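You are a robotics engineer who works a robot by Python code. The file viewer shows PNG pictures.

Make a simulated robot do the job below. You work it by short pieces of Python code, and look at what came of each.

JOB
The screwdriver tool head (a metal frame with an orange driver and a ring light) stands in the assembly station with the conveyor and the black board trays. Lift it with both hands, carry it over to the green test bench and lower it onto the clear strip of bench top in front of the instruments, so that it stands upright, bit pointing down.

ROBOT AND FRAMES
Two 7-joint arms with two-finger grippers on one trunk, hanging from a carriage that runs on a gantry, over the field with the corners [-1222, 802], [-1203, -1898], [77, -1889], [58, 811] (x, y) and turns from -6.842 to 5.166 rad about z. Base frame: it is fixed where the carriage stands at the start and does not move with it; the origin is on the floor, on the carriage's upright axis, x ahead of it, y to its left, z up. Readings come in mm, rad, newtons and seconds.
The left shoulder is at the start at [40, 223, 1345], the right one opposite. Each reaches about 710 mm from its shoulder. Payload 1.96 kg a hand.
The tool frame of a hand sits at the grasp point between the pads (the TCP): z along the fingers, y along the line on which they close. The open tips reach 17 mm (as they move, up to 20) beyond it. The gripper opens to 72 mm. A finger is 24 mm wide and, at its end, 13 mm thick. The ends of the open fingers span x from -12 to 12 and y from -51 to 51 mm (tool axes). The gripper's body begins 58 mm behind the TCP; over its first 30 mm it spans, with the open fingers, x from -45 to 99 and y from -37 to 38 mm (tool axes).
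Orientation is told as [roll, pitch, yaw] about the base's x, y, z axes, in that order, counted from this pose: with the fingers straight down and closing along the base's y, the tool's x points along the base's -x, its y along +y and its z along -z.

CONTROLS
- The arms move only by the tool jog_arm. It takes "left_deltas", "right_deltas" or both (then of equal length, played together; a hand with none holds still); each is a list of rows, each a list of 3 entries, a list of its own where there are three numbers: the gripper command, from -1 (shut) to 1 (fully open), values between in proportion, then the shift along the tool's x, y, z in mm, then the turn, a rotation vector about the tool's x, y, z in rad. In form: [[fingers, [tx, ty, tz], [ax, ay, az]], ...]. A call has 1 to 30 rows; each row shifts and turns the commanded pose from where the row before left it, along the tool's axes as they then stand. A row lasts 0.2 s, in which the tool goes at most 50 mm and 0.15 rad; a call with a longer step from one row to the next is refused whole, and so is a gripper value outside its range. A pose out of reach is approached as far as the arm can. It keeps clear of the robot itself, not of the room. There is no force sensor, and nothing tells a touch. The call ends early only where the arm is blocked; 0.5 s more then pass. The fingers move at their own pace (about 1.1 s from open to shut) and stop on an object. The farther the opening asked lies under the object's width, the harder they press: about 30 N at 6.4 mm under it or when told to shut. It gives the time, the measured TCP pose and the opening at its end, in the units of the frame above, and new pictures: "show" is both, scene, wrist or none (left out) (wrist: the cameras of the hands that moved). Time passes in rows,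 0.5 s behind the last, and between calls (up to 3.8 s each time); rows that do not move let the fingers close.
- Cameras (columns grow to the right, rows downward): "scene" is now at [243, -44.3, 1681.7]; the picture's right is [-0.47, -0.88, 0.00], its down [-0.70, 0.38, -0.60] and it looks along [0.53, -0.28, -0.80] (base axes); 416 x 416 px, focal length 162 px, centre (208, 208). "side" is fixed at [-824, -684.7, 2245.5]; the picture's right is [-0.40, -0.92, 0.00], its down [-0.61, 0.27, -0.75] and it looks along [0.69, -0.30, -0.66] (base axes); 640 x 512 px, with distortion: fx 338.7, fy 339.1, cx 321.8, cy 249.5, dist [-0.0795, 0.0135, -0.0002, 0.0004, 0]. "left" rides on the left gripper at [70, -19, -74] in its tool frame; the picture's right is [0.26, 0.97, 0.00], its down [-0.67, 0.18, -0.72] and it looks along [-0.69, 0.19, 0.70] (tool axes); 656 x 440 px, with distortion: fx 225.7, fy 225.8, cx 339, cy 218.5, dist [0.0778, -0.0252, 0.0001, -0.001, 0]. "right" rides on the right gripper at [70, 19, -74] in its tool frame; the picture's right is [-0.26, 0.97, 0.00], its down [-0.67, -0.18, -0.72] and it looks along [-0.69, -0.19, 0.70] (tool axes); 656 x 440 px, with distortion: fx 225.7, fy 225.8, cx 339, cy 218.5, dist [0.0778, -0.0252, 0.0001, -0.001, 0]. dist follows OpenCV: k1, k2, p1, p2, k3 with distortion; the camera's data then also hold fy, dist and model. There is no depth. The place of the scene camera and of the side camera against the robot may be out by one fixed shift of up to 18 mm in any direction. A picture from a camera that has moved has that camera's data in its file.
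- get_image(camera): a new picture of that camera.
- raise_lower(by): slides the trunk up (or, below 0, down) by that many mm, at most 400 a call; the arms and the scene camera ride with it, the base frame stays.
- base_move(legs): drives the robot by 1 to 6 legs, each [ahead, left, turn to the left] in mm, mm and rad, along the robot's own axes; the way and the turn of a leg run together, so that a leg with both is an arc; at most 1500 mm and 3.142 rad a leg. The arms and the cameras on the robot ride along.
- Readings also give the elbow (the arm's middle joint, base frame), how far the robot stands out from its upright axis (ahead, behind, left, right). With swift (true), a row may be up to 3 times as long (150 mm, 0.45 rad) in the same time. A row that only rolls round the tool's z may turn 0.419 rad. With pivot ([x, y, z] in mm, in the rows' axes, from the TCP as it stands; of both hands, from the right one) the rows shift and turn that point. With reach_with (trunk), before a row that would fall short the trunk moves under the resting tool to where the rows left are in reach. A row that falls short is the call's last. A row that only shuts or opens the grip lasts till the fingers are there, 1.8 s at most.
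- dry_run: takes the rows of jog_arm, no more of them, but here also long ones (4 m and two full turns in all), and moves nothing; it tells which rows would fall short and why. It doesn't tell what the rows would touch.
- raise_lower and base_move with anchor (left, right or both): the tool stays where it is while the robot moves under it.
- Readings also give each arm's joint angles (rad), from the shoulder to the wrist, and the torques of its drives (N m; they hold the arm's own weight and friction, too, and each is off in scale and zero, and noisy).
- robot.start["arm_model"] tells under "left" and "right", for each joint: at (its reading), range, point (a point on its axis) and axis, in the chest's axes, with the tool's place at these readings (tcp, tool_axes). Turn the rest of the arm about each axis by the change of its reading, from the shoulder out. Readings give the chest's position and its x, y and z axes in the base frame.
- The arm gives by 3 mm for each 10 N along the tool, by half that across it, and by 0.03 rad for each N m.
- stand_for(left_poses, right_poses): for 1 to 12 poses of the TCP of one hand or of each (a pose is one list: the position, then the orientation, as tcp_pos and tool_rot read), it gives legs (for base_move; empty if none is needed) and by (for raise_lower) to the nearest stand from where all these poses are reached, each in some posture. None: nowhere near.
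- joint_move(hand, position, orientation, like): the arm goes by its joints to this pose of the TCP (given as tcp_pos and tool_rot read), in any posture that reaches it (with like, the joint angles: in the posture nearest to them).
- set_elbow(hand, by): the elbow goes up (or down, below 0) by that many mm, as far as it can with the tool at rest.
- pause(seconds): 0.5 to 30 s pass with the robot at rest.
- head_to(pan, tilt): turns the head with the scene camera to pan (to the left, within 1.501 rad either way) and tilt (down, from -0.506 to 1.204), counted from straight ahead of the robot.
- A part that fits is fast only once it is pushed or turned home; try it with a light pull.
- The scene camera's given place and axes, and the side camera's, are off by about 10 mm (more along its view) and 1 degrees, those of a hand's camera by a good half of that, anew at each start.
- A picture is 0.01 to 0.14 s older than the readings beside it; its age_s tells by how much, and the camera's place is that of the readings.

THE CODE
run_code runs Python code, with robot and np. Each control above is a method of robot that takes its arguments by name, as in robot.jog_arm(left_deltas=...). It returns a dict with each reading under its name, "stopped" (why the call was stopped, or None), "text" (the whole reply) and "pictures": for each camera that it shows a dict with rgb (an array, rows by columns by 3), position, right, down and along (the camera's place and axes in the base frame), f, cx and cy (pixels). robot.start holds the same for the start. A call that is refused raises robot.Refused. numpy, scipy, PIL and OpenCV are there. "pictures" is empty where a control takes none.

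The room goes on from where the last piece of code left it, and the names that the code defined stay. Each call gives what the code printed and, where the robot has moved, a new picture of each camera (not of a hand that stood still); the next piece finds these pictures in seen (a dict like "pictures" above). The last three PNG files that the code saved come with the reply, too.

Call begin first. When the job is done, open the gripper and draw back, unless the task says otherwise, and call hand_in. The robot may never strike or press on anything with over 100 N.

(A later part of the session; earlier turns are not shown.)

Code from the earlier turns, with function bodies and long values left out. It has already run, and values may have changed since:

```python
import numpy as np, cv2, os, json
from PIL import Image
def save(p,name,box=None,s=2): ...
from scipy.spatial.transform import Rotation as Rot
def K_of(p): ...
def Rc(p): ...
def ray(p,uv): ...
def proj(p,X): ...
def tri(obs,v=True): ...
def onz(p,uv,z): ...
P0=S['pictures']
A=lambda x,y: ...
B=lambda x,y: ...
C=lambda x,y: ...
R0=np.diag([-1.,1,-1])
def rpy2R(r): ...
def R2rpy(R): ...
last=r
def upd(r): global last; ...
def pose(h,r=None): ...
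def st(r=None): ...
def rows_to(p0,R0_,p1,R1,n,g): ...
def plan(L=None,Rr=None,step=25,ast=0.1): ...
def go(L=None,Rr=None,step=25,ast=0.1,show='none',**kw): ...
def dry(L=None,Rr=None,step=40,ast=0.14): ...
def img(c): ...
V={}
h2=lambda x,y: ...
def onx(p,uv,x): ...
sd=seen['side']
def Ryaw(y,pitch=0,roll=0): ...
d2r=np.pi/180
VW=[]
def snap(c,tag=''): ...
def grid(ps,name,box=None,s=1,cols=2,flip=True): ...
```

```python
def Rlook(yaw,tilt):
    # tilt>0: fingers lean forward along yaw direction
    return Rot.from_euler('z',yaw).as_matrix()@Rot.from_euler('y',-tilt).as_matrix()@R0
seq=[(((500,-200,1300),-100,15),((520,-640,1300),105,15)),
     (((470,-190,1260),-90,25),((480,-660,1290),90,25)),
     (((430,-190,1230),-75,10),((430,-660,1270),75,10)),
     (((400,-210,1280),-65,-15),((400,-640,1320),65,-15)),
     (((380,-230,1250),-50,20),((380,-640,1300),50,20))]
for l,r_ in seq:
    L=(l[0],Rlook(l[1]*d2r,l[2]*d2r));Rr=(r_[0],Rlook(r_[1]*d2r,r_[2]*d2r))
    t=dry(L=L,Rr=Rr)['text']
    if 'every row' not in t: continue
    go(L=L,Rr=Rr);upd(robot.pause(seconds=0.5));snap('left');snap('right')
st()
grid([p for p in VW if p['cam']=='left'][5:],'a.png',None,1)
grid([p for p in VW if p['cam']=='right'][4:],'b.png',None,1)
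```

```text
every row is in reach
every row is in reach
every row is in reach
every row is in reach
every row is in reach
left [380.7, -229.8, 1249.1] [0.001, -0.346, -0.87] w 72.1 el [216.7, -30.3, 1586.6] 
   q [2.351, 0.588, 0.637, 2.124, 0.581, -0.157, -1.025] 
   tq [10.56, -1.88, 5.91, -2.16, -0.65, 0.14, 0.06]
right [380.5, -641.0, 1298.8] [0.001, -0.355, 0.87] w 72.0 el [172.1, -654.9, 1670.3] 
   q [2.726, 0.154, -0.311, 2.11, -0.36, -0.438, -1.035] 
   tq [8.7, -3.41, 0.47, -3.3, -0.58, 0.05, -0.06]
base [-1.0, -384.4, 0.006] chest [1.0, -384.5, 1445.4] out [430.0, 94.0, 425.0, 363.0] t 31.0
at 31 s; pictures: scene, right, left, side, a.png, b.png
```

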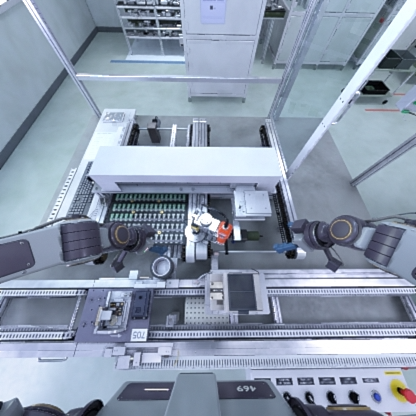

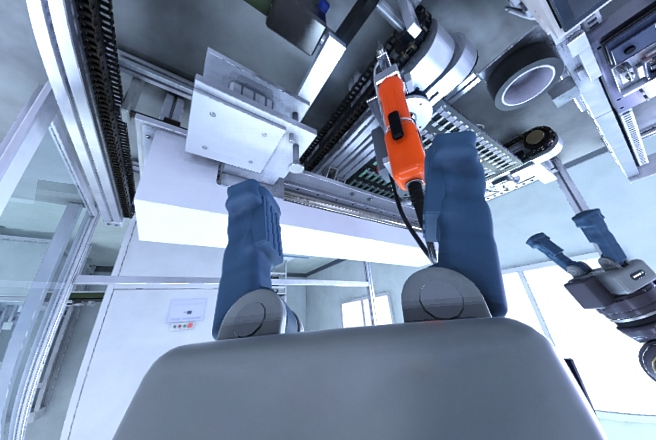

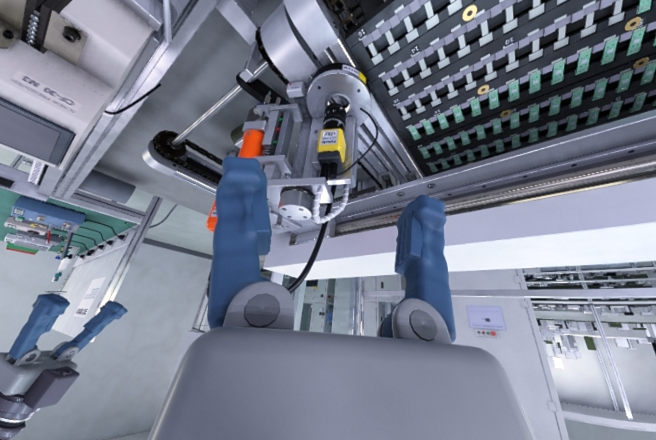

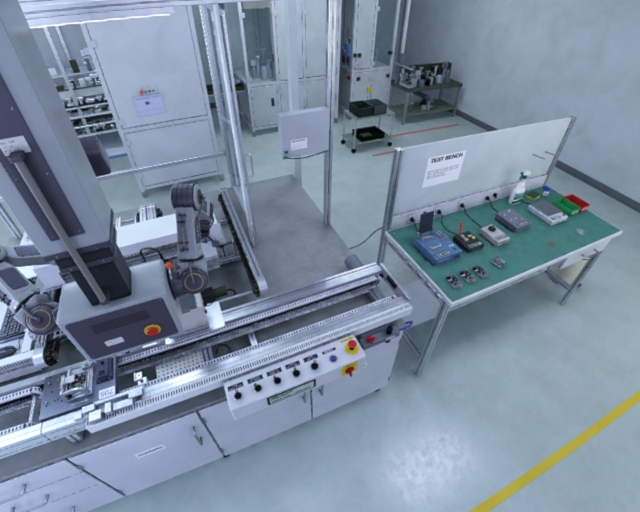

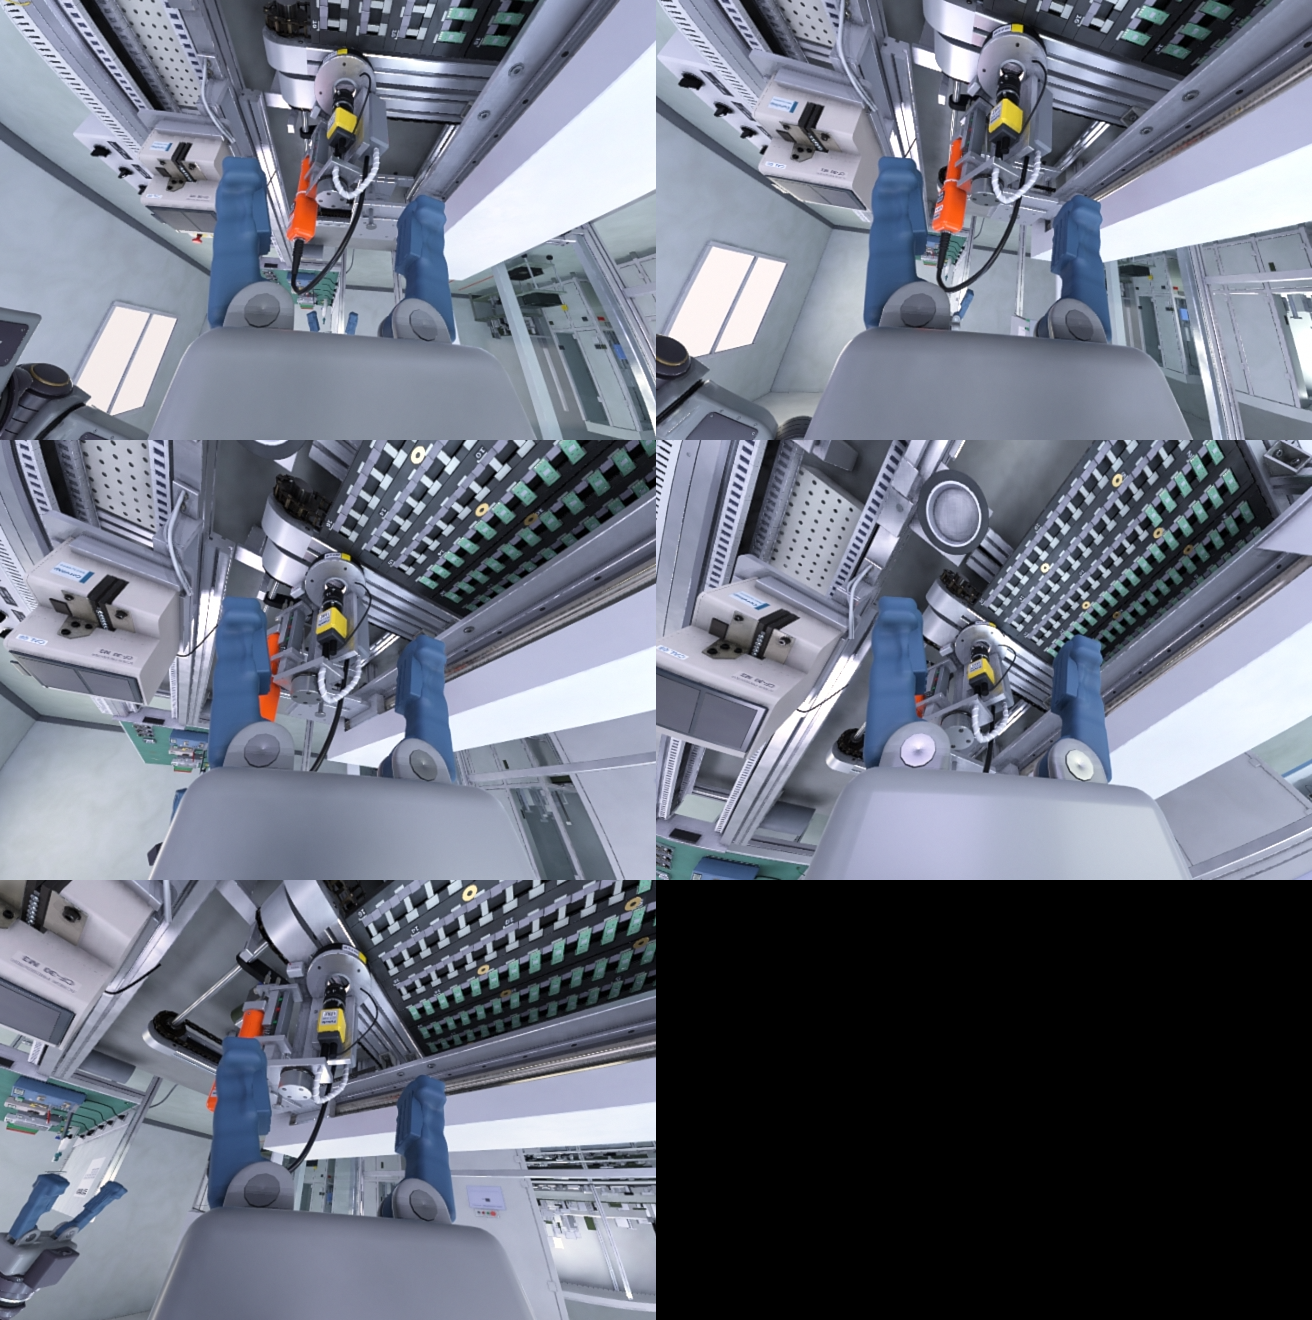

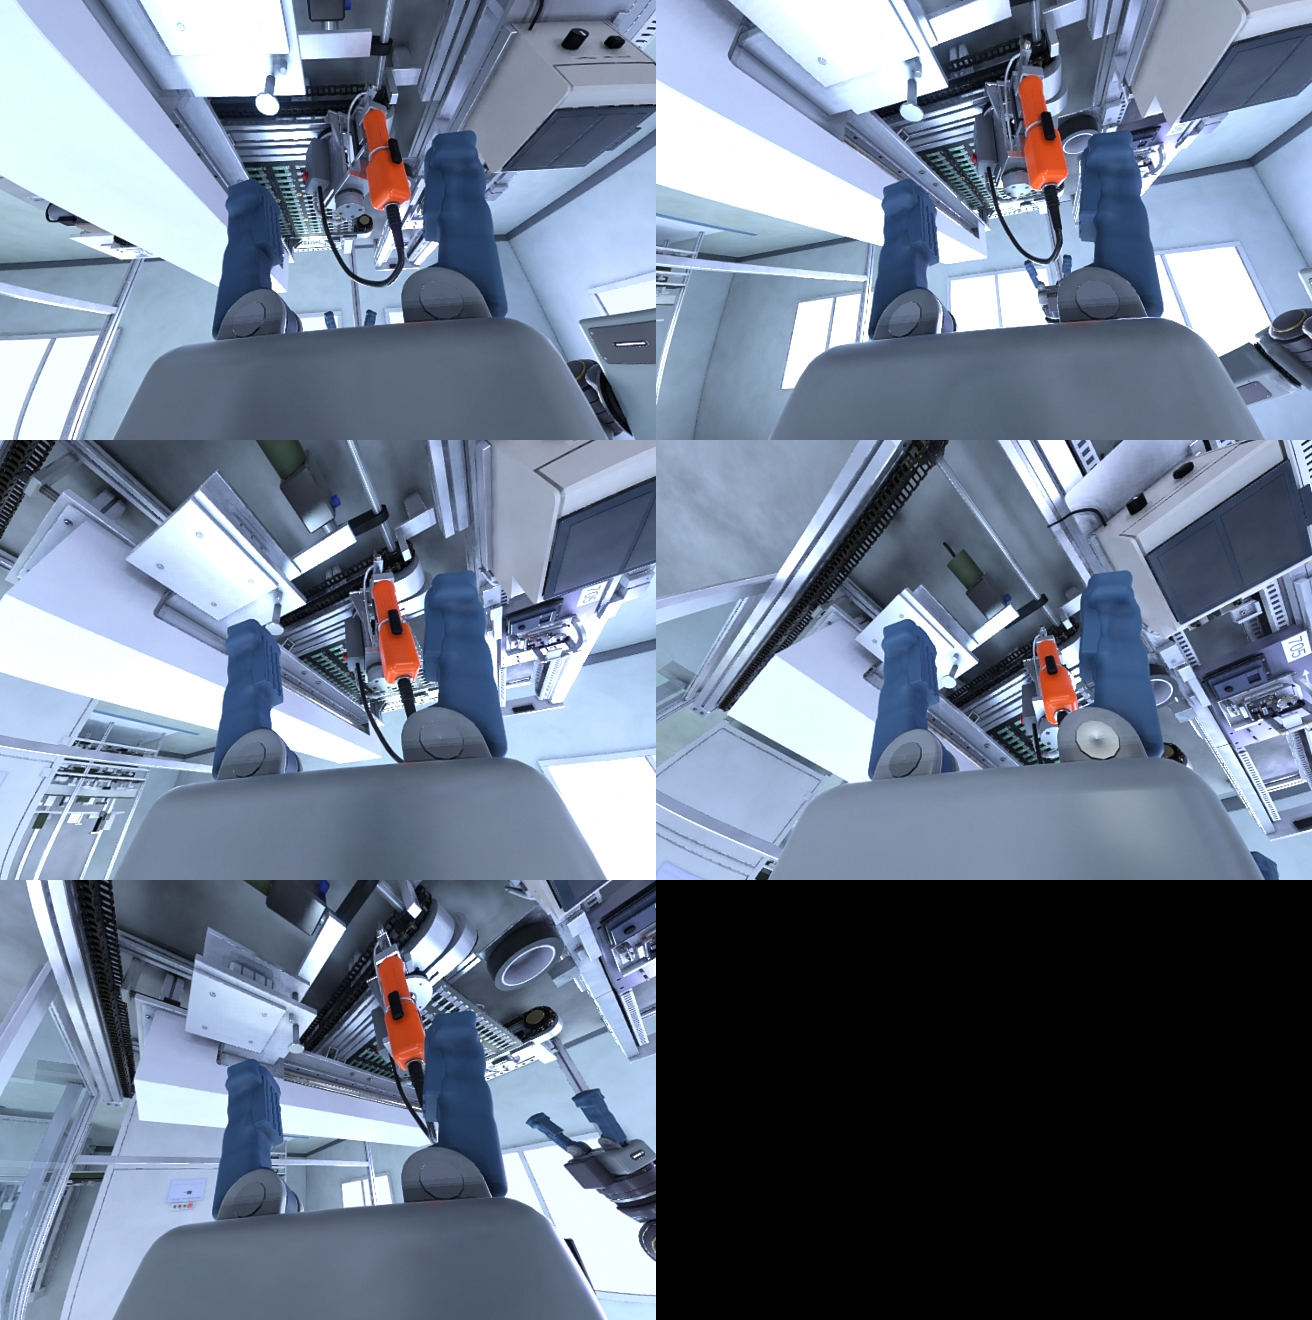

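```python
from scipy.optimize import least_squares
from scipy.sparse import lil_matrix
import pickle,time
def fmask(cam):
    m=np.full((440,656),255,np.uint8)
    if cam=='left':
        pl=[[(140,440),(180,335),(203,322),(210,150),(272,150),(275,275),(298,290),(300,322),(376,328),(392,290),(392,190),(450,190),(460,340),(505,350),(545,440)]]
    else:
        pl=[[(108,440),(150,350),(208,335),(222,175),(284,175),(288,290),(308,322),(397,318),(400,275),(420,250),(420,125),(490,125),(512,312),(555,335),(605,440)]]
    cv2.fillPoly(m,[np.array(x) for x in pl],0);return m
sift=cv2.SIFT_create(nfeatures=5000,contrastThreshold=0.02)
def feats(p):
    if 'kp' in p: return
    g=cv2.cvtColor(p['rgb'].astype(np.uint8),cv2.COLOR_RGB2GRAY);g=cv2.resize(g,None,fx=2,fy=2,interpolation=cv2.INTER_CUBIC)
    m=cv2.resize(fmask(p['cam']),None,fx=2,fy=2,interpolation=cv2.INTER_NEAREST) if p['cam'] in('left','right') else None
    k,d=sift.detectAndCompute(g,m)
    d=np.sqrt(d/(d.sum(1,keepdims=True)+1e-9))
    p['kp']=(np.array([x.pt for x in k])+0.5)/2-0.5;p['de']=d.astype(np.float32)
    dist=np.array(p.get('dist',np.zeros(5)),float)
    n=cv2.undistortPointsIter(p['kp'][:,None,:],K_of(p),dist,None,None,(3,50,1e-9))[:,0]
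    n=np.c_[n,np.ones(len(n))];p['n']=n/np.linalg.norm(n,axis=1,keepdims=True)
for p in VW: feats(p)
bf=cv2.BFMatcher()
def match(a,b,thr=0.04):
    m=bf.knnMatch(a['de'],b['de'],k=2)
    ij=np.array([(x.queryIdx,x.trainIdx) for x,y in m if x.distance<0.72*y.distance]).reshape(-1,2)
    if len(ij)==0: return ij
    da=a['n'][ij[:,0]]@Rc(a);db=b['n'][ij[:,1]]@Rc(b);t=b['position']-a['position']
    e=epi(da,db,t)
    # depth
    c=(da*db).sum(1);s=((da@t)-c*(db@t))/(1-c*c+1e-12)
    return ij[(abs(e)<thr)&(s>100)&(s<6000)]
def epi(da,db,t):
    t=t/np.linalg.norm(t,axis=-1,keepdims=True)
    na=np.cross(t,da);nb=np.cross(t,db)
    return (na*db).sum(-1)/np.sqrt((na**2).sum(-1)+(nb**2).sum(-1)+1e-9)
M={}
for i in range(len(VW)):
    for j in range(i+1,len(VW)):
        ij=match(VW[i],VW[j])
        if len(ij)>=10:M[i,j]=ij
print({k:len(v) for k,v in M.items()})
cams=['left','right']
def campose(i,x):
    p=VW[i];c=cams.index(p['cam']);e=x[6*c:6*c+6]+x[12+6*i:18+6*i]
    R=Rc(p).T
    return p['position']+R@e[:3],R@Rot.from_rotvec(e[3:]/1000).as_matrix()
def res(x):
    PP=[campose(i,x) for i in range(len(VW))];out=[]
    for (i,j),ij in M.items():
        e=epi(VW[i]['n'][ij[:,0]]@PP[i][1].T,VW[j]['n'][ij[:,1]]@PP[j][1].T,PP[j][0]-PP[i][0])*225/0.4
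        out.append(np.sign(e)*np.sqrt(np.log1p(e*e)))
    out.append(x[:12]/np.tile([6,6,6,10,10,10],2));out.append(x[12:]/np.tile([.4,.4,.4,1.5,1.5,1.5],len(VW)))
    return np.concatenate(out)
t0=time.time()
sol=least_squares(res,np.zeros(12+6*len(VW)),max_nfev=40)
print(time.time()-t0,sol.cost,sol.x[:12]);print(sol.x[12:].reshape(-1,6))
print(np.sqrt(np.diag(np.linalg.inv(sol.jac.T@sol.jac)))[:12])
print(np.median(abs(res(np.zeros_like(sol.x)))),np.median(abs(sol.fun)))
```

```text
{(0, 1): 19, (0, 2): 76, (0, 4): 21, (0, 16): 16, (0, 17): 13, (0, 18): 21, (1, 2): 71, (1, 4): 32, (1, 16): 17, (1, 17): 12, (1, 18): 11, (2, 3): 77, (2, 5): 25, (2, 7): 11, (2, 13): 32, (2, 15): 50, (2, 17): 64, (3, 4): 10, (3, 5): 104, (3, 7): 29, (3, 9): 21, (3, 11): 30, (3, 13): 188, (3, 15): 391, (3, 17): 186, (4, 6): 34, (4, 10): 10, (4, 13): 10, (4, 14): 64, (4, 16): 313, (4, 18): 133, (5, 7): 198, (5, 9): 265, (5, 11): 126, (5, 13): 177, (5, 15): 73, (5, 17): 52, (6, 8): 45, (6, 10): 79, (6, 12): 81, (6, 14): 81, (6, 16): 57, (6, 18): 27, (7, 9): 238, (7, 11): 93, (7, 13): 54, (7, 15): 26, (7, 17): 23, (8, 10): 64, (8, 14): 10, (8, 16): 18, (9, 11): 284, (9, 13): 59, (9, 15): 21, (9, 17): 21, (10, 12): 65, (10, 14): 31, (11, 13): 119, (11, 15): 15, (11, 17): 20, (12, 14): 94, (12, 16): 19, (12, 18): 26, (13, 15): 92, (13, 17): 124, (14, 16): 29, (14, 18): 36, (15, 17): 54, (16, 18): 42, (17, 18): 11}
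25.69210410118103 2983.2797260933307 [-2.4  0.4 -5.4  3.5 10.7 11.2 -1.8  4.7  3.7  0.7 -8.1 -5.9]
[[-0.   0.4 -0.1  0.8  0.8  1.1]
 [ 0.1  0.2 -0.1 -0.3 -0.9  0.5]
 [-0.2 -0.2  0.5 -1.6  0.   0.1]
 [ 0.1 -0.6 -0.7  1.7 -0.2  0.1]
 [-0.  -0.3 -0.   0.1  1.2  0.2]
 [-0.1  0.5  1.1 -0.3  0.6 -1.7]
 [ 0.  -0.1 -0.1  1.1  0.2 -0.6]
 [-0.4 -0.1 -0.6  1.9 -0.4 -0.3]
 [-0.   0.1 -0.1  0.7 -0.4  0.9]
 [-0.1  0.1 -0.2 -1.  -0.1  0.7]
 [-0.   0.3  0.4 -1.8 -0.4 -0.1]
 [ 0.2  0.   0.   0.5 -0.3 -1.4]
 [ 0.  -0.  -0.2  0.7  1.3 -0.8]
 [ 0.5 -0.   0.7 -2.  -0.4  0.7]
 [-0.1 -0.3  0.  -0.5 -1.3 -0.8]
 [-0.2  0.3 -0.5 -0.2 -1.2  0.1]
 [-0.1 -0.1  0.1 -0.   0.9  0.4]
 [ 0.1 -0.3 -0.4  0.2  1.3  0.8]
 [ 0.2  0.3 -0.   0.1 -0.6  0.2]]
[0.7 0.6 0.9 1.2 1.6 1.3 0.8 0.7 1.  1.2 1.8 1.4]
1.1374183760367833 0.4477562803963929
at 31 s; pictures: none, as the robot has not moved
```

```python
CAL={'left':sol.x[:6].copy(),'right':sol.x[6:12].copy()}
def cal(p,cam=None,extra=None):
    cam=cam or p['cam'];q=dict(p);q['cam']=cam
    e=CAL.get(cam,np.zeros(6))+(0 if extra is None else extra);R=Rc(p).T
    q['position']=p['position']+R@e[:3];R2=R@Rot.from_rotvec(e[3:]/1000).as_matrix()
    q['right'],q['down'],q['along']=R2.T;return q
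CV=[cal(p,extra=sol.x[12+6*i:18+6*i]) for i,p in enumerate(VW)]
print([(i,p['cam']) for i,p in enumerate(CV)])
g=lambda x,y,k:(200+(x-650*(k%2))/2.5-0.3,60+(y-675*(k//2))/2.5-0.3)
F=tri([(CV[0],(250+427/5-.4,100+642/5-.4)),(CV[2],g(280,427,0)),(CV[3],g(934,424,1)),(CV[5],g(294,1088,2)),(CV[7],g(943,1086,3)),(CV[6],g(1064,460,1)),(CV[8],g(377,1123,2))])
def virt(p,c,size=200,N=600,up=(0,0,1)):
    # virtual upright camera at p's position looking at c
    c=np.array(c,float);a=c-p['position'];D=np.linalg.norm(a);a/=D
    r=np.cross(a,up);r/=np.linalg.norm(r);d=np.cross(a,r);f=N*D/size
    u,v=np.meshgrid(np.arange(N)-N/2,np.arange(N)-N/2)
    X=p['position']+(a*f+u[...,None]*r+v[...,None]*d).reshape(-1,3)
    m=proj(p,X).reshape(N,N,2).astype(np.float32)
    return dict(position=p['position'],right=r,down=d,along=a,f=f,cx=N/2,cy=N/2,rgb=cv2.remap(p['rgb'].astype(np.uint8),m[...,0],m[...,1],cv2.INTER_CUBIC),cam='virt')
def ticks(v,step=50):
    im=v['rgb'].copy()
    for k in range(0,im.shape[1],step):
        cv2.line(im,(k,0),(k,6),(255,255,0),1);cv2.line(im,(0,k),(6,k),(255,255,0),1)
    return dict(rgb=im)
C0=(485,-400,1090)
VV={i:virt(CV[i],C0,380,640) for i in range(len(CV))}
grid([VV[i] for i in(0,2,3,17)],'a.png');grid([VV[i] for i in(5,7,11,13)],'b.png');grid([VV[i] for i in(1,6,8,12)],'c.png')
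```

```text
[(0, 'left'), (1, 'right'), (2, 'left'), (3, 'left'), (4, 'right'), (5, 'left'), (6, 'right'), (7, 'left'), (8, 'right'), (9, 'left'), (10, 'right'), (11, 'left'), (12, 'right'), (13, 'left'), (14, 'right'), (15, 'left'), (16, 'right'), (17, 'left'), (18, 'right')]
[ 495.2 -397.9 1155.5] [array([-0.8, -0.5]), array([0.6, 0.5]), array([0.1, 0.1]), array([-0.7, -0.1]), array([-0.1, -0.4]), array([-0.3,  0.3]), array([0.1, 0.1])]
at 31 s; pictures: a.png, b.png, c.png
```

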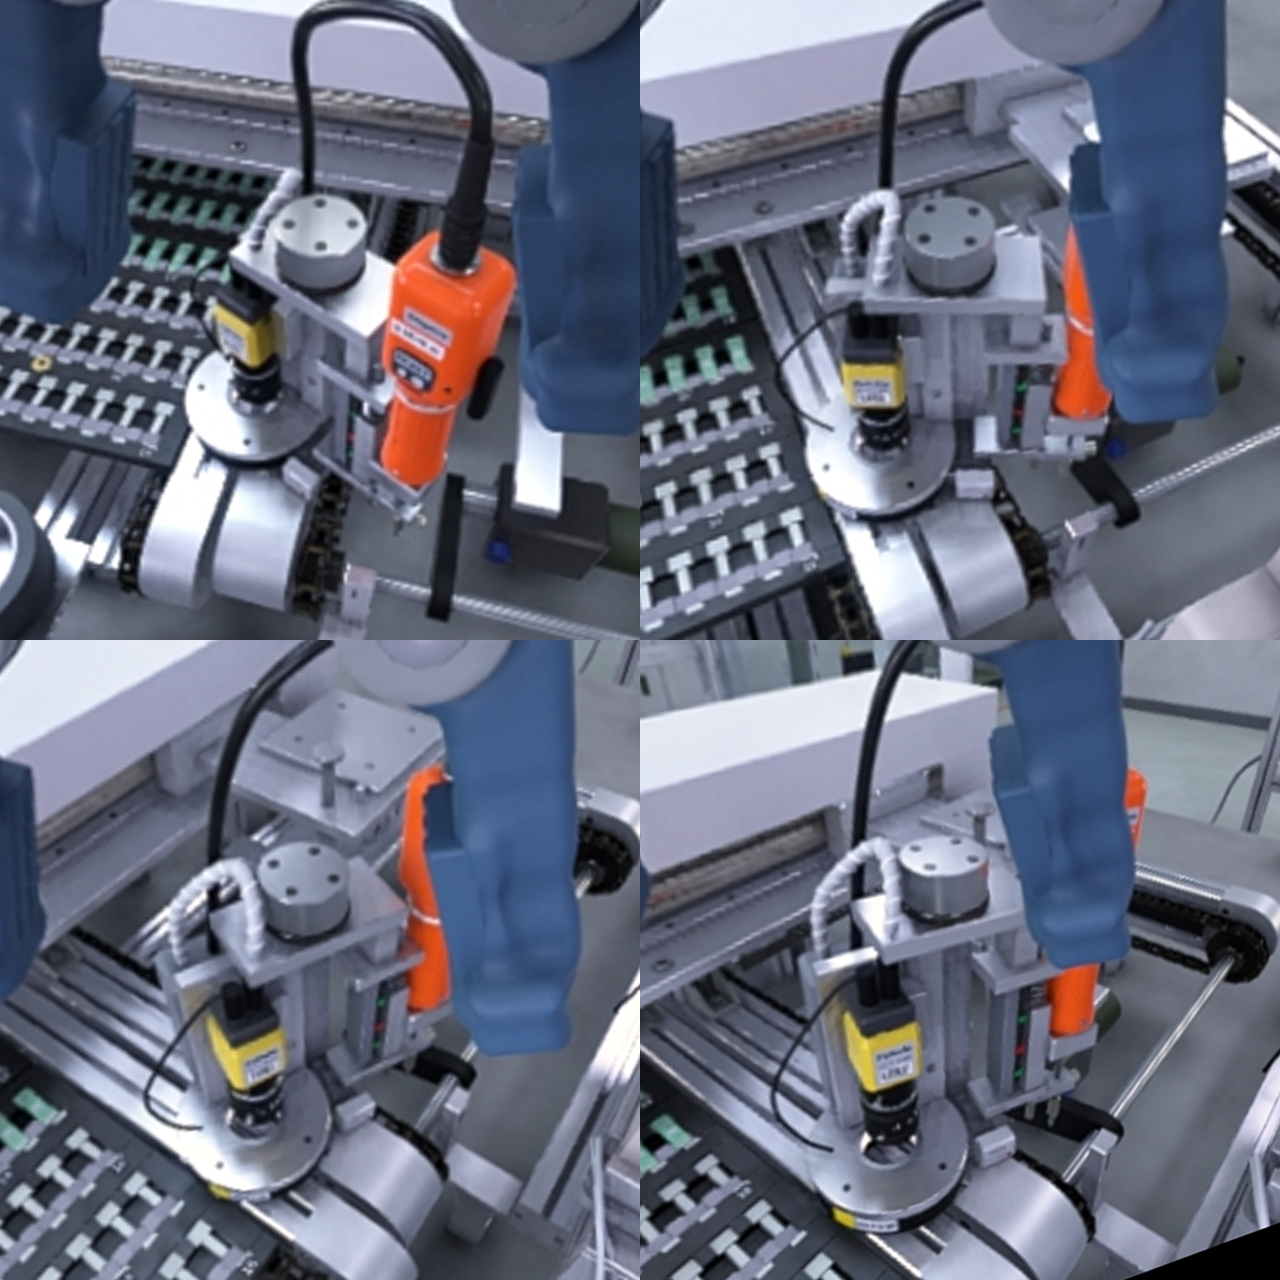

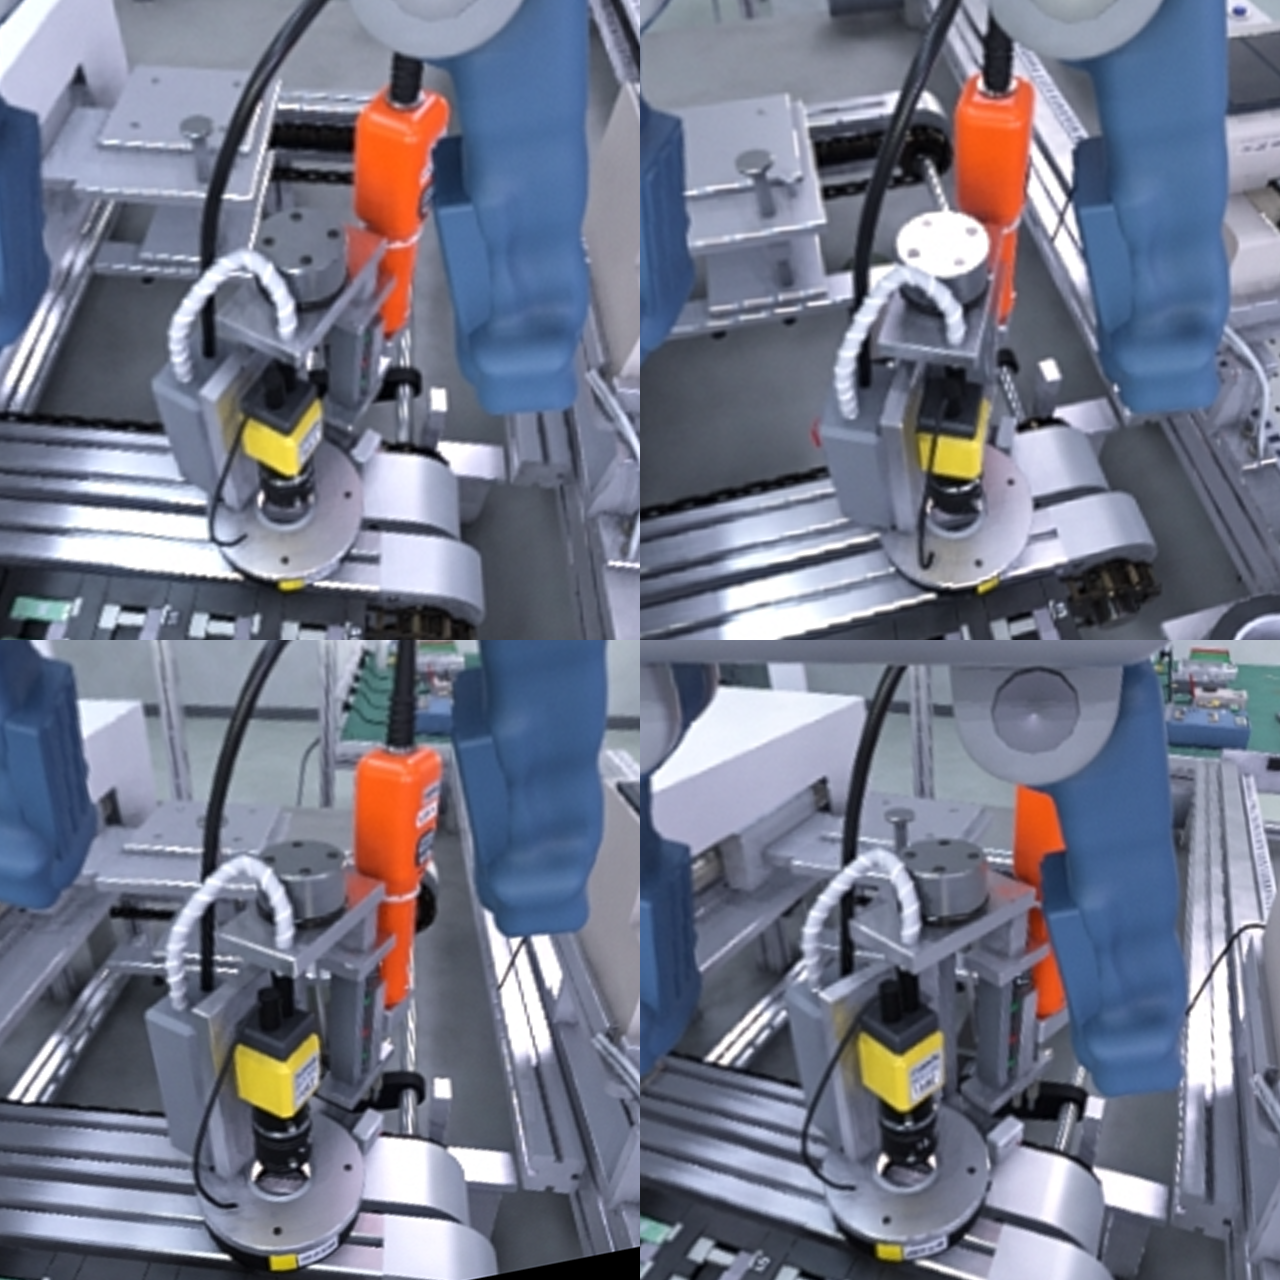

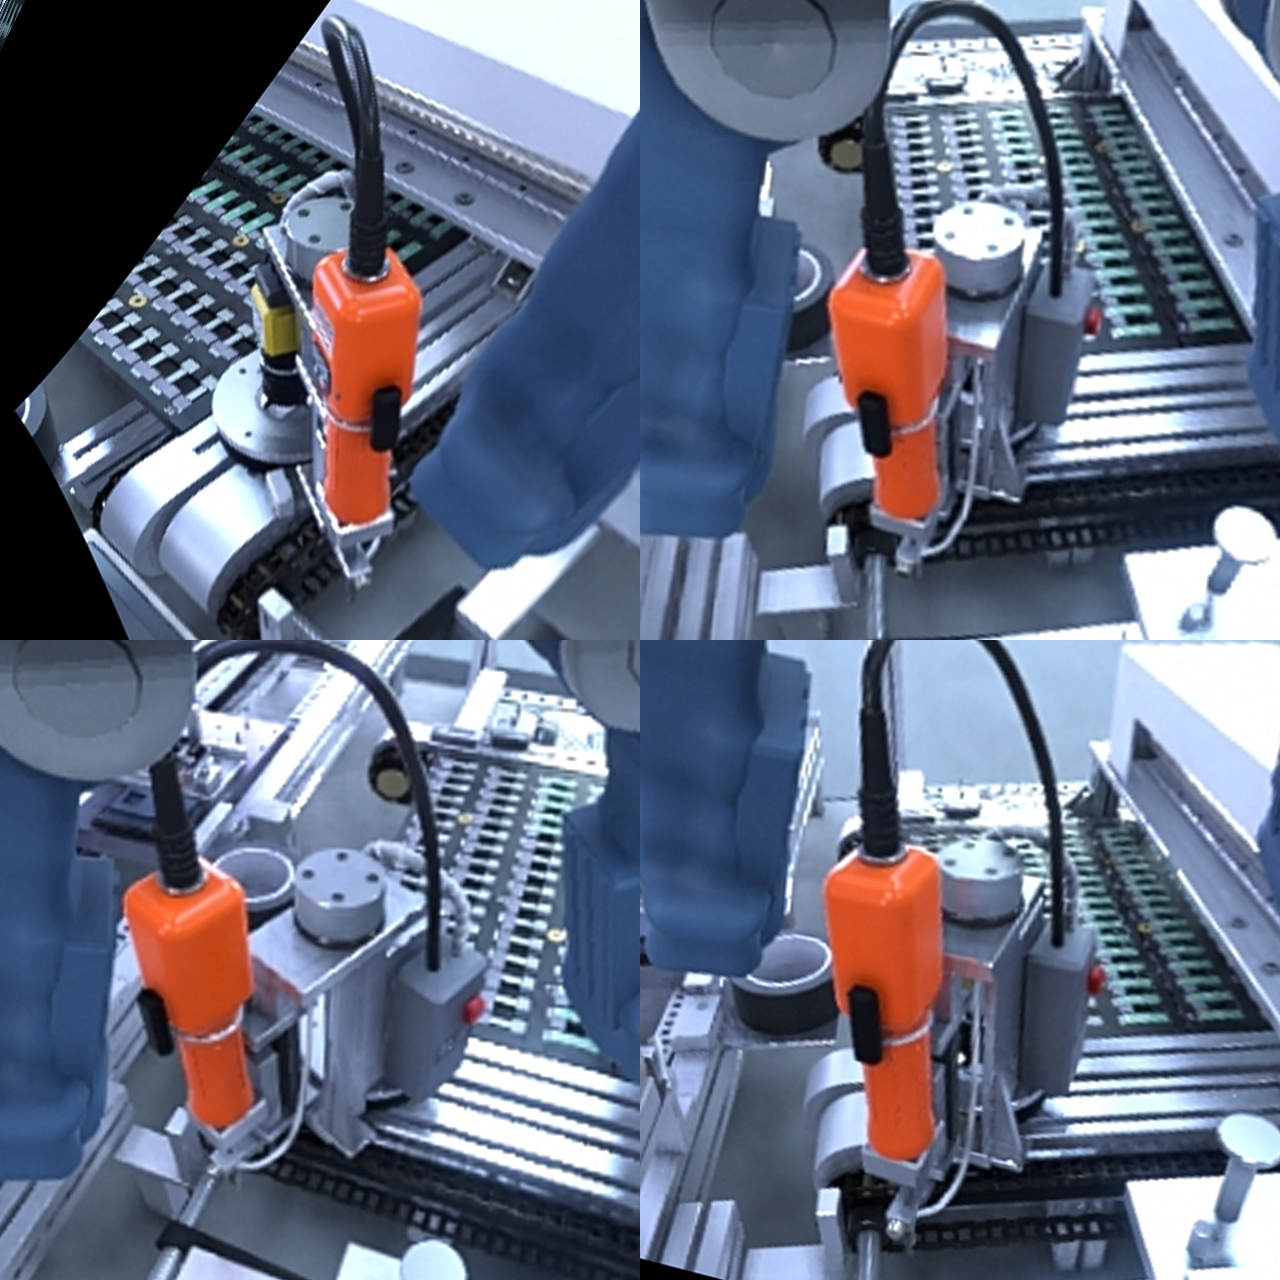

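```python
def T(name,*o):
    print(name,end=' ');X=tri([(VV[i],(x%640,y%640)) for i,x,y in o],False)
    print(X,'err',np.array([np.linalg.norm(proj(VV[i],X)[0]-(x%640,y%640)) for i,x,y in o]));PT[name]=X;return X
PT={'flange':F}
T('pFL',(2,861,297),(3,250,977),(17,888,943),(11,293,965),(13,915,958))
T('pBL',(3,212,912),(17,853,900),(11,222,930),(13,853,922))
T('pFR',(2,1047,299),(3,410,918),(11,385,885),(13,1035,888),(0,366,335))
T('pBR',(2,1041,236),(3,367,857),(8,303,995),(12,993,965))
T('drvtop',(0,457,262),(1,368,268),(6,886,268),(8,180,885),(12,884,856),(5,403,100),(7,998,88),(11,400,748))
T('rs1',(0,229,444),(2,906,485),(3,309,1139),(17,944,1165),(11,347,1167),(13,971,1170),(5,347,494),(7,1011,482))
T('rs2',(0,203,385),(2,826,467),(3,229,1169),(17,846,1187),(11,277,1231),(13,886,1220),(5,283,560),(7,973,561))
T('red',(6,1093,322),(8,474,1008),(12,1096,979))
T('cablebox',(6,1057,295),(8,433,968),(12,1058,945),(5,208,356),(7,864,386),(11,207,990),(13,846,972))
T('spiralbox',(5,183,380),(7,848,415),(11,178,1007),(13,811,990),(8,460,955))
T('spiralplate',(2,882,283),(3,255,950),(17,893,930),(5,287,335),(7,955,340),(11,284,945),(13,911,940))
T('spiraltop',(2,880,195),(3,230,868),(17,875,848),(5,240,260),(11,240,863),(13,872,858))
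T('ylabel',(11,285,1262),(13,887,1251),(17,843,1217),(5,290,586),(7,988,586),(3,222,1193))
T('drvring',(0,425,405),(1,357,420),(6,903,420),(8,211,1028),(12,898,1035))
T('drvbot',(0,412,470),(1,357,508),(6,905,505),(8,222,1112),(12,900,1145))
T('lever_top',(1,385,392),(6,872,398),(8,150,993),(12,864,990),(0,492,365))
T('lever_bot',(1,383,445),(6,878,450),(8,163,1050),(12,869,1058),(0,477,412))
T('boxcornerTBL',(5,152,375),(7,822,420),(11,148,1012),(13,788,985))
T('boxcornerTBR',(6,1072,325),(8,441,1003),(12,1073,975))
T('footBR',(8,352,1155),(12,1022,1170),(6,1022,503))
T('knob',(6,1245,533),(12,1248,1138),(5,196,127),(7,754,161),(3,325,750),(13,899,815))
T('ycam_label',(2,873,392),(3,263,1065),(17,893,1068),(13,926,1075),(11,305,1075),(0,228,330))
T('ant',(2,975,483),(3,355,1110),(17,997,1145),(13,1005,1135),(0,302,477))
T('cabletop',(0,360,8),(6,960,12),(8,285,650),(1,340,25))
```

```text
pFL [ 490.8 -345.4 1125.7] err [4.1 2.3 5.8 4.6 2. ]
pBL [ 533.4 -365.3 1128.3] err [2.6 1.5 2.2 3.2]
pFR [ 449.2 -433.4 1125.9] err [4.5 9.3 1.8 2.4 4.8]
pBR [ 496.1 -458.1 1125.4] err [1.5 6.6 2.5 4.1]
drvtop [ 446.7 -471.  1194.8] err [1.8 1.1 1.  3.9 3.5 0.8 2.3 1.5]
rs1 [ 459.1 -347.4  971.4] err [12.1  0.8  3.9  4.1  3.8  1.3  4.2  4.6]
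rs2 [ 498.2 -303.6  963.4] err [ 2.9  1.7 10.2  1.2  0.5  0.6  1.7  3.9]
red [ 577.4 -370.6 1050.5] err [0.8 0.8 0.1]
cablebox [ 548.4 -374.5 1081.3] err [1.4 0.1 0.7 1.7 2.5 1.2 3.7]
spiralbox [ 560.1 -356.6 1080.3] err [2.1 1.7 1.8 2.4 2. ]
spiralplate [ 498.2 -359.  1125.9] err [0.8 2.3 1.2 2.  1.6 0.7 0.8]
spiraltop [ 521.6 -371.4 1163.8] err [4.8 1.  4.9 0.7 0.9 2.2]
ylabel [ 493.  -293.4  947.6] err [1.6 2.9 1.6 1.9 1.7 4.3]
drvring [ 446.8 -468.1 1088.1] err [6.5 1.1 2.7 1.1 6.9]
drvbot [ 445.9 -471.  1009.8] err [1.  1.4 3.  1.6 2.8]
lever_top [ 435.8 -495.9 1142. ] err [3.6 1.4 2.1 2.5 2.3]
lever_bot [ 435.8 -496.5 1101.7] err [1.4 0.8 2.6 1.7 1.6]
boxcornerTBL [ 575.5 -355.3 1080.9] err [3.4 4.8 5.2 1.1]
boxcornerTBR [ 557.9 -386.6 1065.7] err [0.8 0.5 0.9]
footBR [ 523.6 -440.8  948.2] err [2.6 0.8 1.8]
knob [ 592.6 -559.8 1109. ] err [0.8 3.1 0.1 0.6 2.5 0.4]
ycam_label [ 484.4 -338.8 1054.1] err [4.4 2.9 6.5 1.5 3.1 7.6]
ant [ 450.1 -395.7  952. ] err [0.3 0.9 2.  0.9 1. ]
cabletop [ 480.4 -418.  1280.2] err [4.5 7.5 8.3 2.6]
at 31 s; pictures: none, as the robot has not moved
```

```python
go(L=((360,-200,1300),Rlook(-0.5,0)),Rr=((360,-590,1300),Rlook(0.5,0)))
upd(robot.base_move(legs=[[0,-1300,0]]))
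upd(robot.head_to(pan=-1.0,tilt=0.9))
st()
save(last['pictures']['scene'],'a.png',None,2.5)
```

```text
left [372.1, -1481.2, 1300.9] [-0.004, -0.005, -0.489] w 72.1 el [215.1, -1348.9, 1624.5] 
   q [2.484, 0.447, 0.703, 2.009, 0.888, -0.572, -0.672] 
   tq [10.32, -1.08, 5.22, -2.84, -0.11, -0.01, 0.07]
right [375.4, -1870.7, 1299.5] [0.0, 0.006, 0.52] w 72.0 el [186.4, -1858.1, 1672.4] 
   q [2.726, -0.12, -0.049, 2.068, -0.161, -0.658, -0.401] 
   tq [8.95, 0.5, -0.66, -3.48, -0.02, -0.05, -0.09]
base [14.2, -1668.1, 0.011] chest [14.9, -1669.4, 1444.3] out [408.0, 94.0, 388.0, 279.0] t 40.7
at 41 s; pictures: scene, right, left, side, a.png
```

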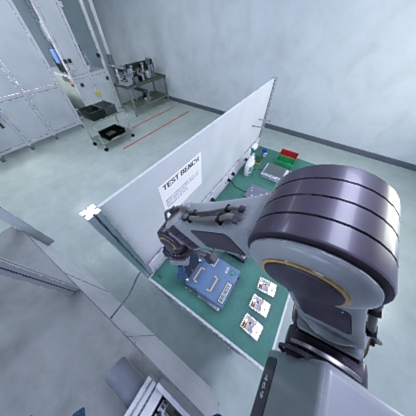

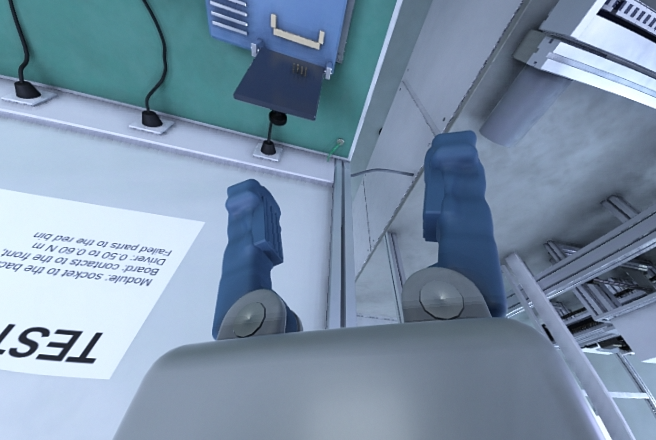

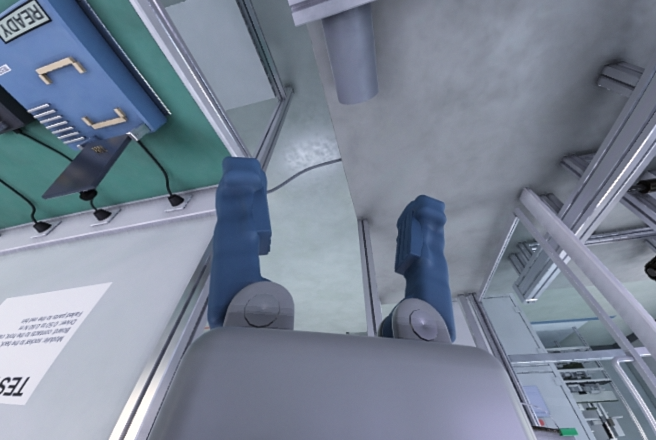

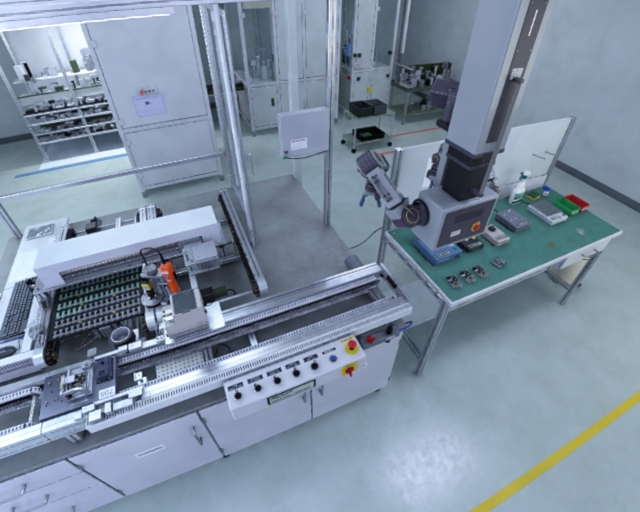

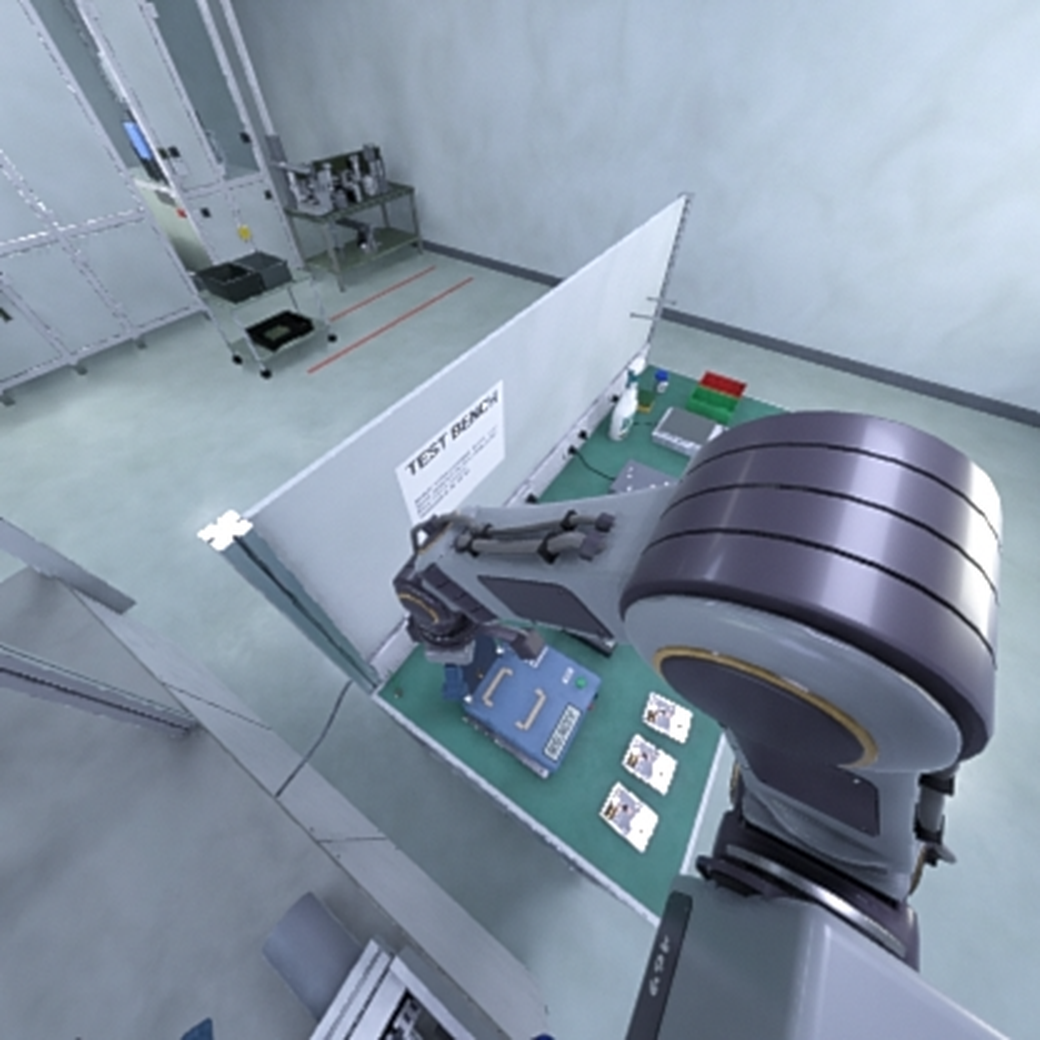

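```python
upd(robot.base_move(legs=[[0,0,-np.pi/2-0.011]]))
st()
b=last['robot x, y, heading']
upd(robot.base_move(legs=[[b[1]+1875,30-b[0],0]]))
upd(robot.head_to(pan=0,tilt=1.0))
st()
BV=[]
def snapb(c):
    p=cal(robot.get_image(camera=c)['pictures'][c],c);BV.append(p);return p
for c in('scene','left','right'):snapb(c)
save(BV[0],'a.png',None,2.5)
```

```text
left [195.7, -2030.0, 1301.4] [-0.003, -0.004, -2.079] w 72.1 el [331.5, -1876.3, 1624.7] 
   q [2.484, 0.445, 0.703, 2.009, 0.89, -0.574, -0.672] 
   tq [10.38, -0.66, 5.45, -2.72, -0.15, 0.05, 0.06]
right [-194.3, -2026.9, 1300.2] [0.001, 0.005, -1.07] w 72.0 el [-179.3, -1836.7, 1672.2] 
   q [2.726, -0.119, -0.049, 2.07, -0.161, -0.658, -0.403] 
   tq [9.0, 0.05, -0.53, -3.37, 0.0, -0.13, -0.07]
base [15.0, -1668.0, -1.578] chest [14.7, -1669.4, 1444.3] out [408.0, 94.0, 388.0, 279.0] t 44.8
left [208.9, -2237.7, 1301.1] [-0.003, -0.004, -2.079] w 72.1 el [346.8, -2082.1, 1625.0] 
   q [2.484, 0.447, 0.703, 2.009, 0.888, -0.572, -0.672] 
   tq [10.67, -1.13, 5.32, -2.71, -0.13, 0.0, 0.09]
right [-180.2, -2235.0, 1299.8] [0.001, 0.005, -1.07] w 72.0 el [-165.9, -2043.6, 1671.9] 
   q [2.726, -0.12, -0.049, 2.068, -0.161, -0.658, -0.401] 
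   tq [9.13, 0.66, -0.46, -3.47, -0.03, -0.08, -0.07]
base [25.9, -1881.8, -1.574] chest [27.7, -1878.3, 1446.4] out [408.0, 94.0, 388.0, 279.0] t 48.2
at 48 s; pictures: scene, right, left, side, a.png
```

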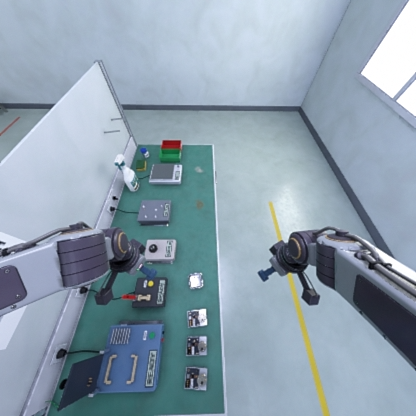

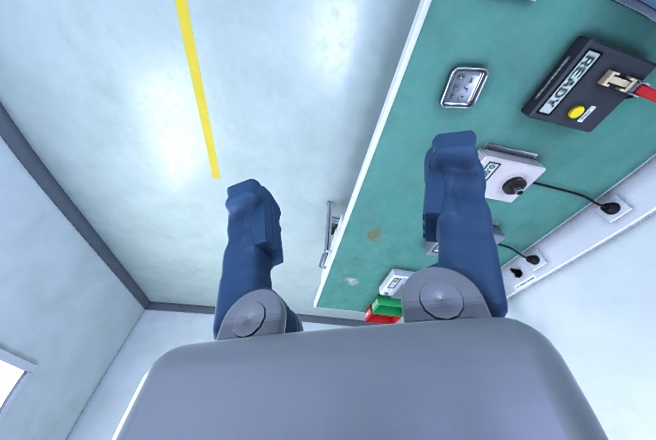

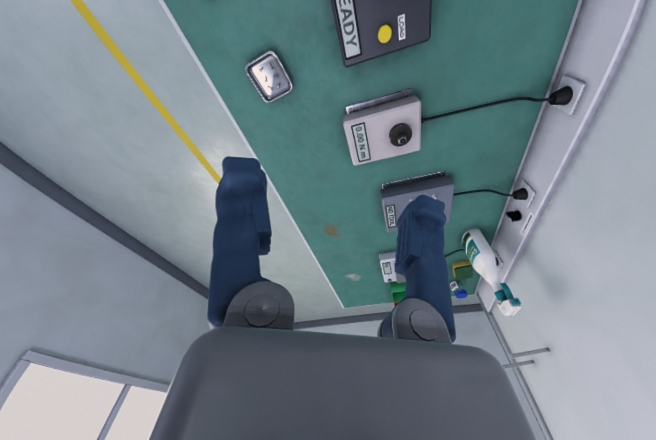

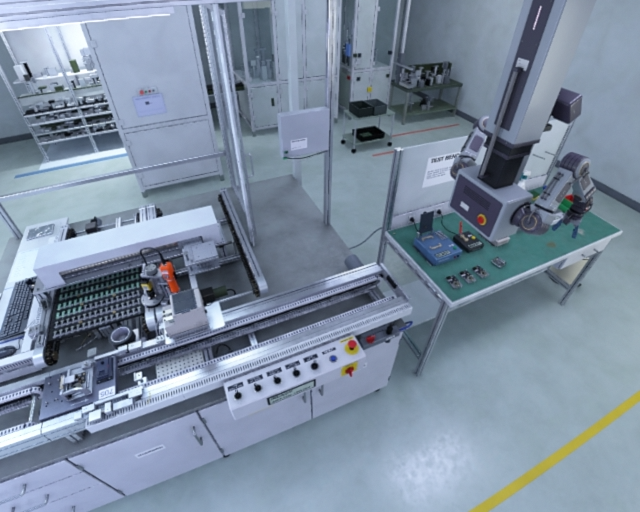

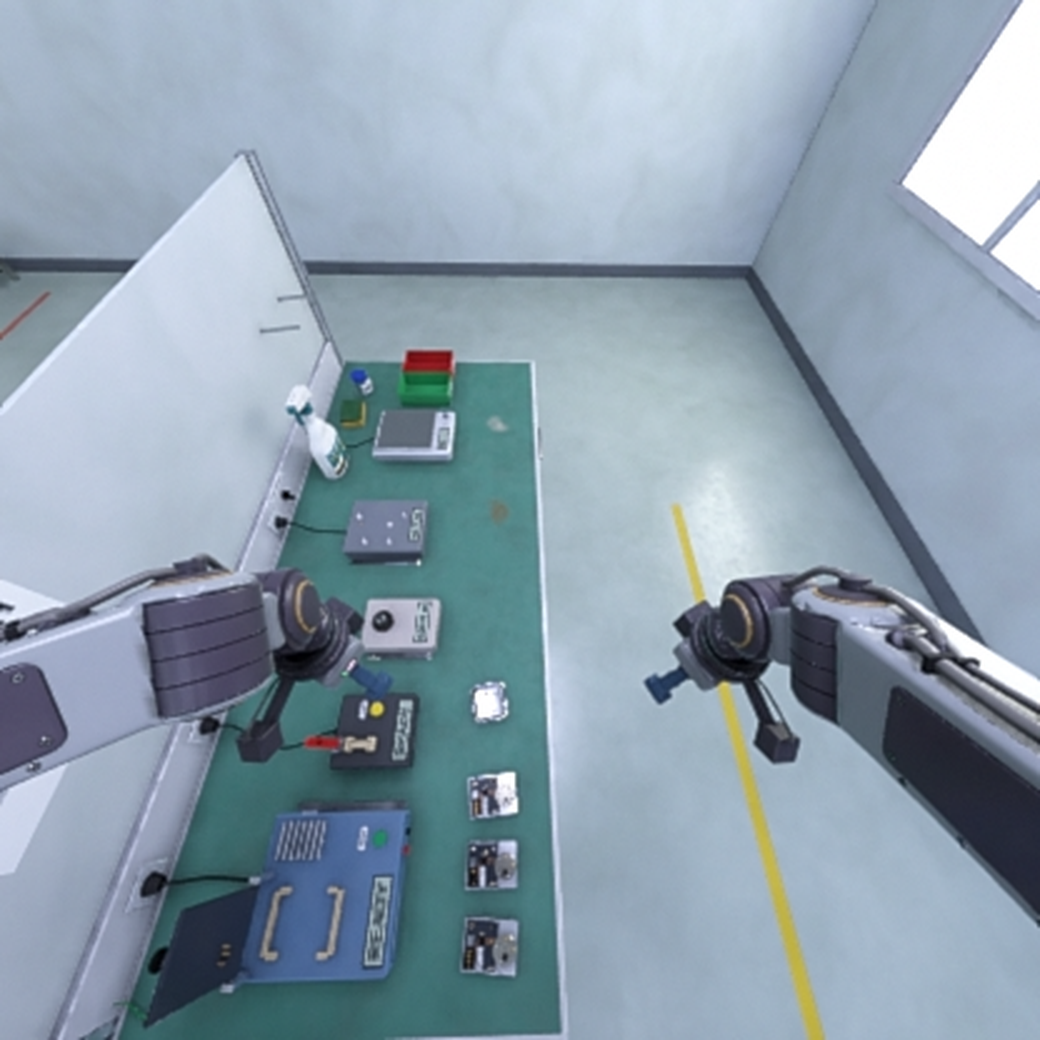

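```python
Lc,Rcam=BV[1],BV[2]
print('stain');tri([(Lc,(332,231)),(Rcam,(374,235))])
print('tray');tri([(Lc,(269,77)),(Rcam,(464,87))])
print('far corner');tri([(Lc,(342,306)),(Rcam,(316,305))])
print('yellow');tri([(Lc,(385,33)),(Rcam,(576,112))])
L=((250,-2330,1150),Rlook(-2.3,-0.1));Rr=((-120,-2330,1150),Rlook(-0.8,-0.1))
t=dry(L=L,Rr=Rr)['text']
if 'every row' in t:
    go(L=L,Rr=Rr);upd(robot.pause(seconds=0.5));snapb('left');snapb('right')
st()
```

```text
stain
[   61.5 -2744.3   846.9] [array([-0.1, -0.4]), array([-0.1,  0.4])]
tray
[   67.9 -2256.9   867.6] [array([-0.3, -0.8]), array([-0.4,  0.8])]
far corner
[  -46.5 -3357.    847.3] [array([0. , 0.2]), array([ 0. , -0.2])]
yellow
[  288.  -2242.7   896.9] [array([0. , 0.3]), array([ 0.2, -0.2])]
every row is in reach
left [250.1, -2329.6, 1149.4] [0.0, 0.102, -2.301] w 72.1 el [287.1, -2168.0, 1513.4] 
   q [1.934, 0.188, 0.435, 1.344, 0.67, -0.599, -1.115] 
   tq [14.85, -0.27, 3.71, -2.68, 0.05, 0.0, 0.1]
right [-119.4, -2327.7, 1149.7] [0.002, 0.102, -0.803] w 72.0 el [-128.9, -2155.7, 1523.6] 
   q [2.0, -0.262, -0.026, 1.354, -0.105, -0.717, -0.485] 
   tq [13.86, 1.42, -0.65, -2.96, 0.08, -0.16, -0.07]
base [25.9, -1881.8, -1.574] chest [27.7, -1878.3, 1446.4] out [512.0, 94.0, 325.0, 285.0] t 50.9
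at 51 s; pictures: scene, right, left, side
```

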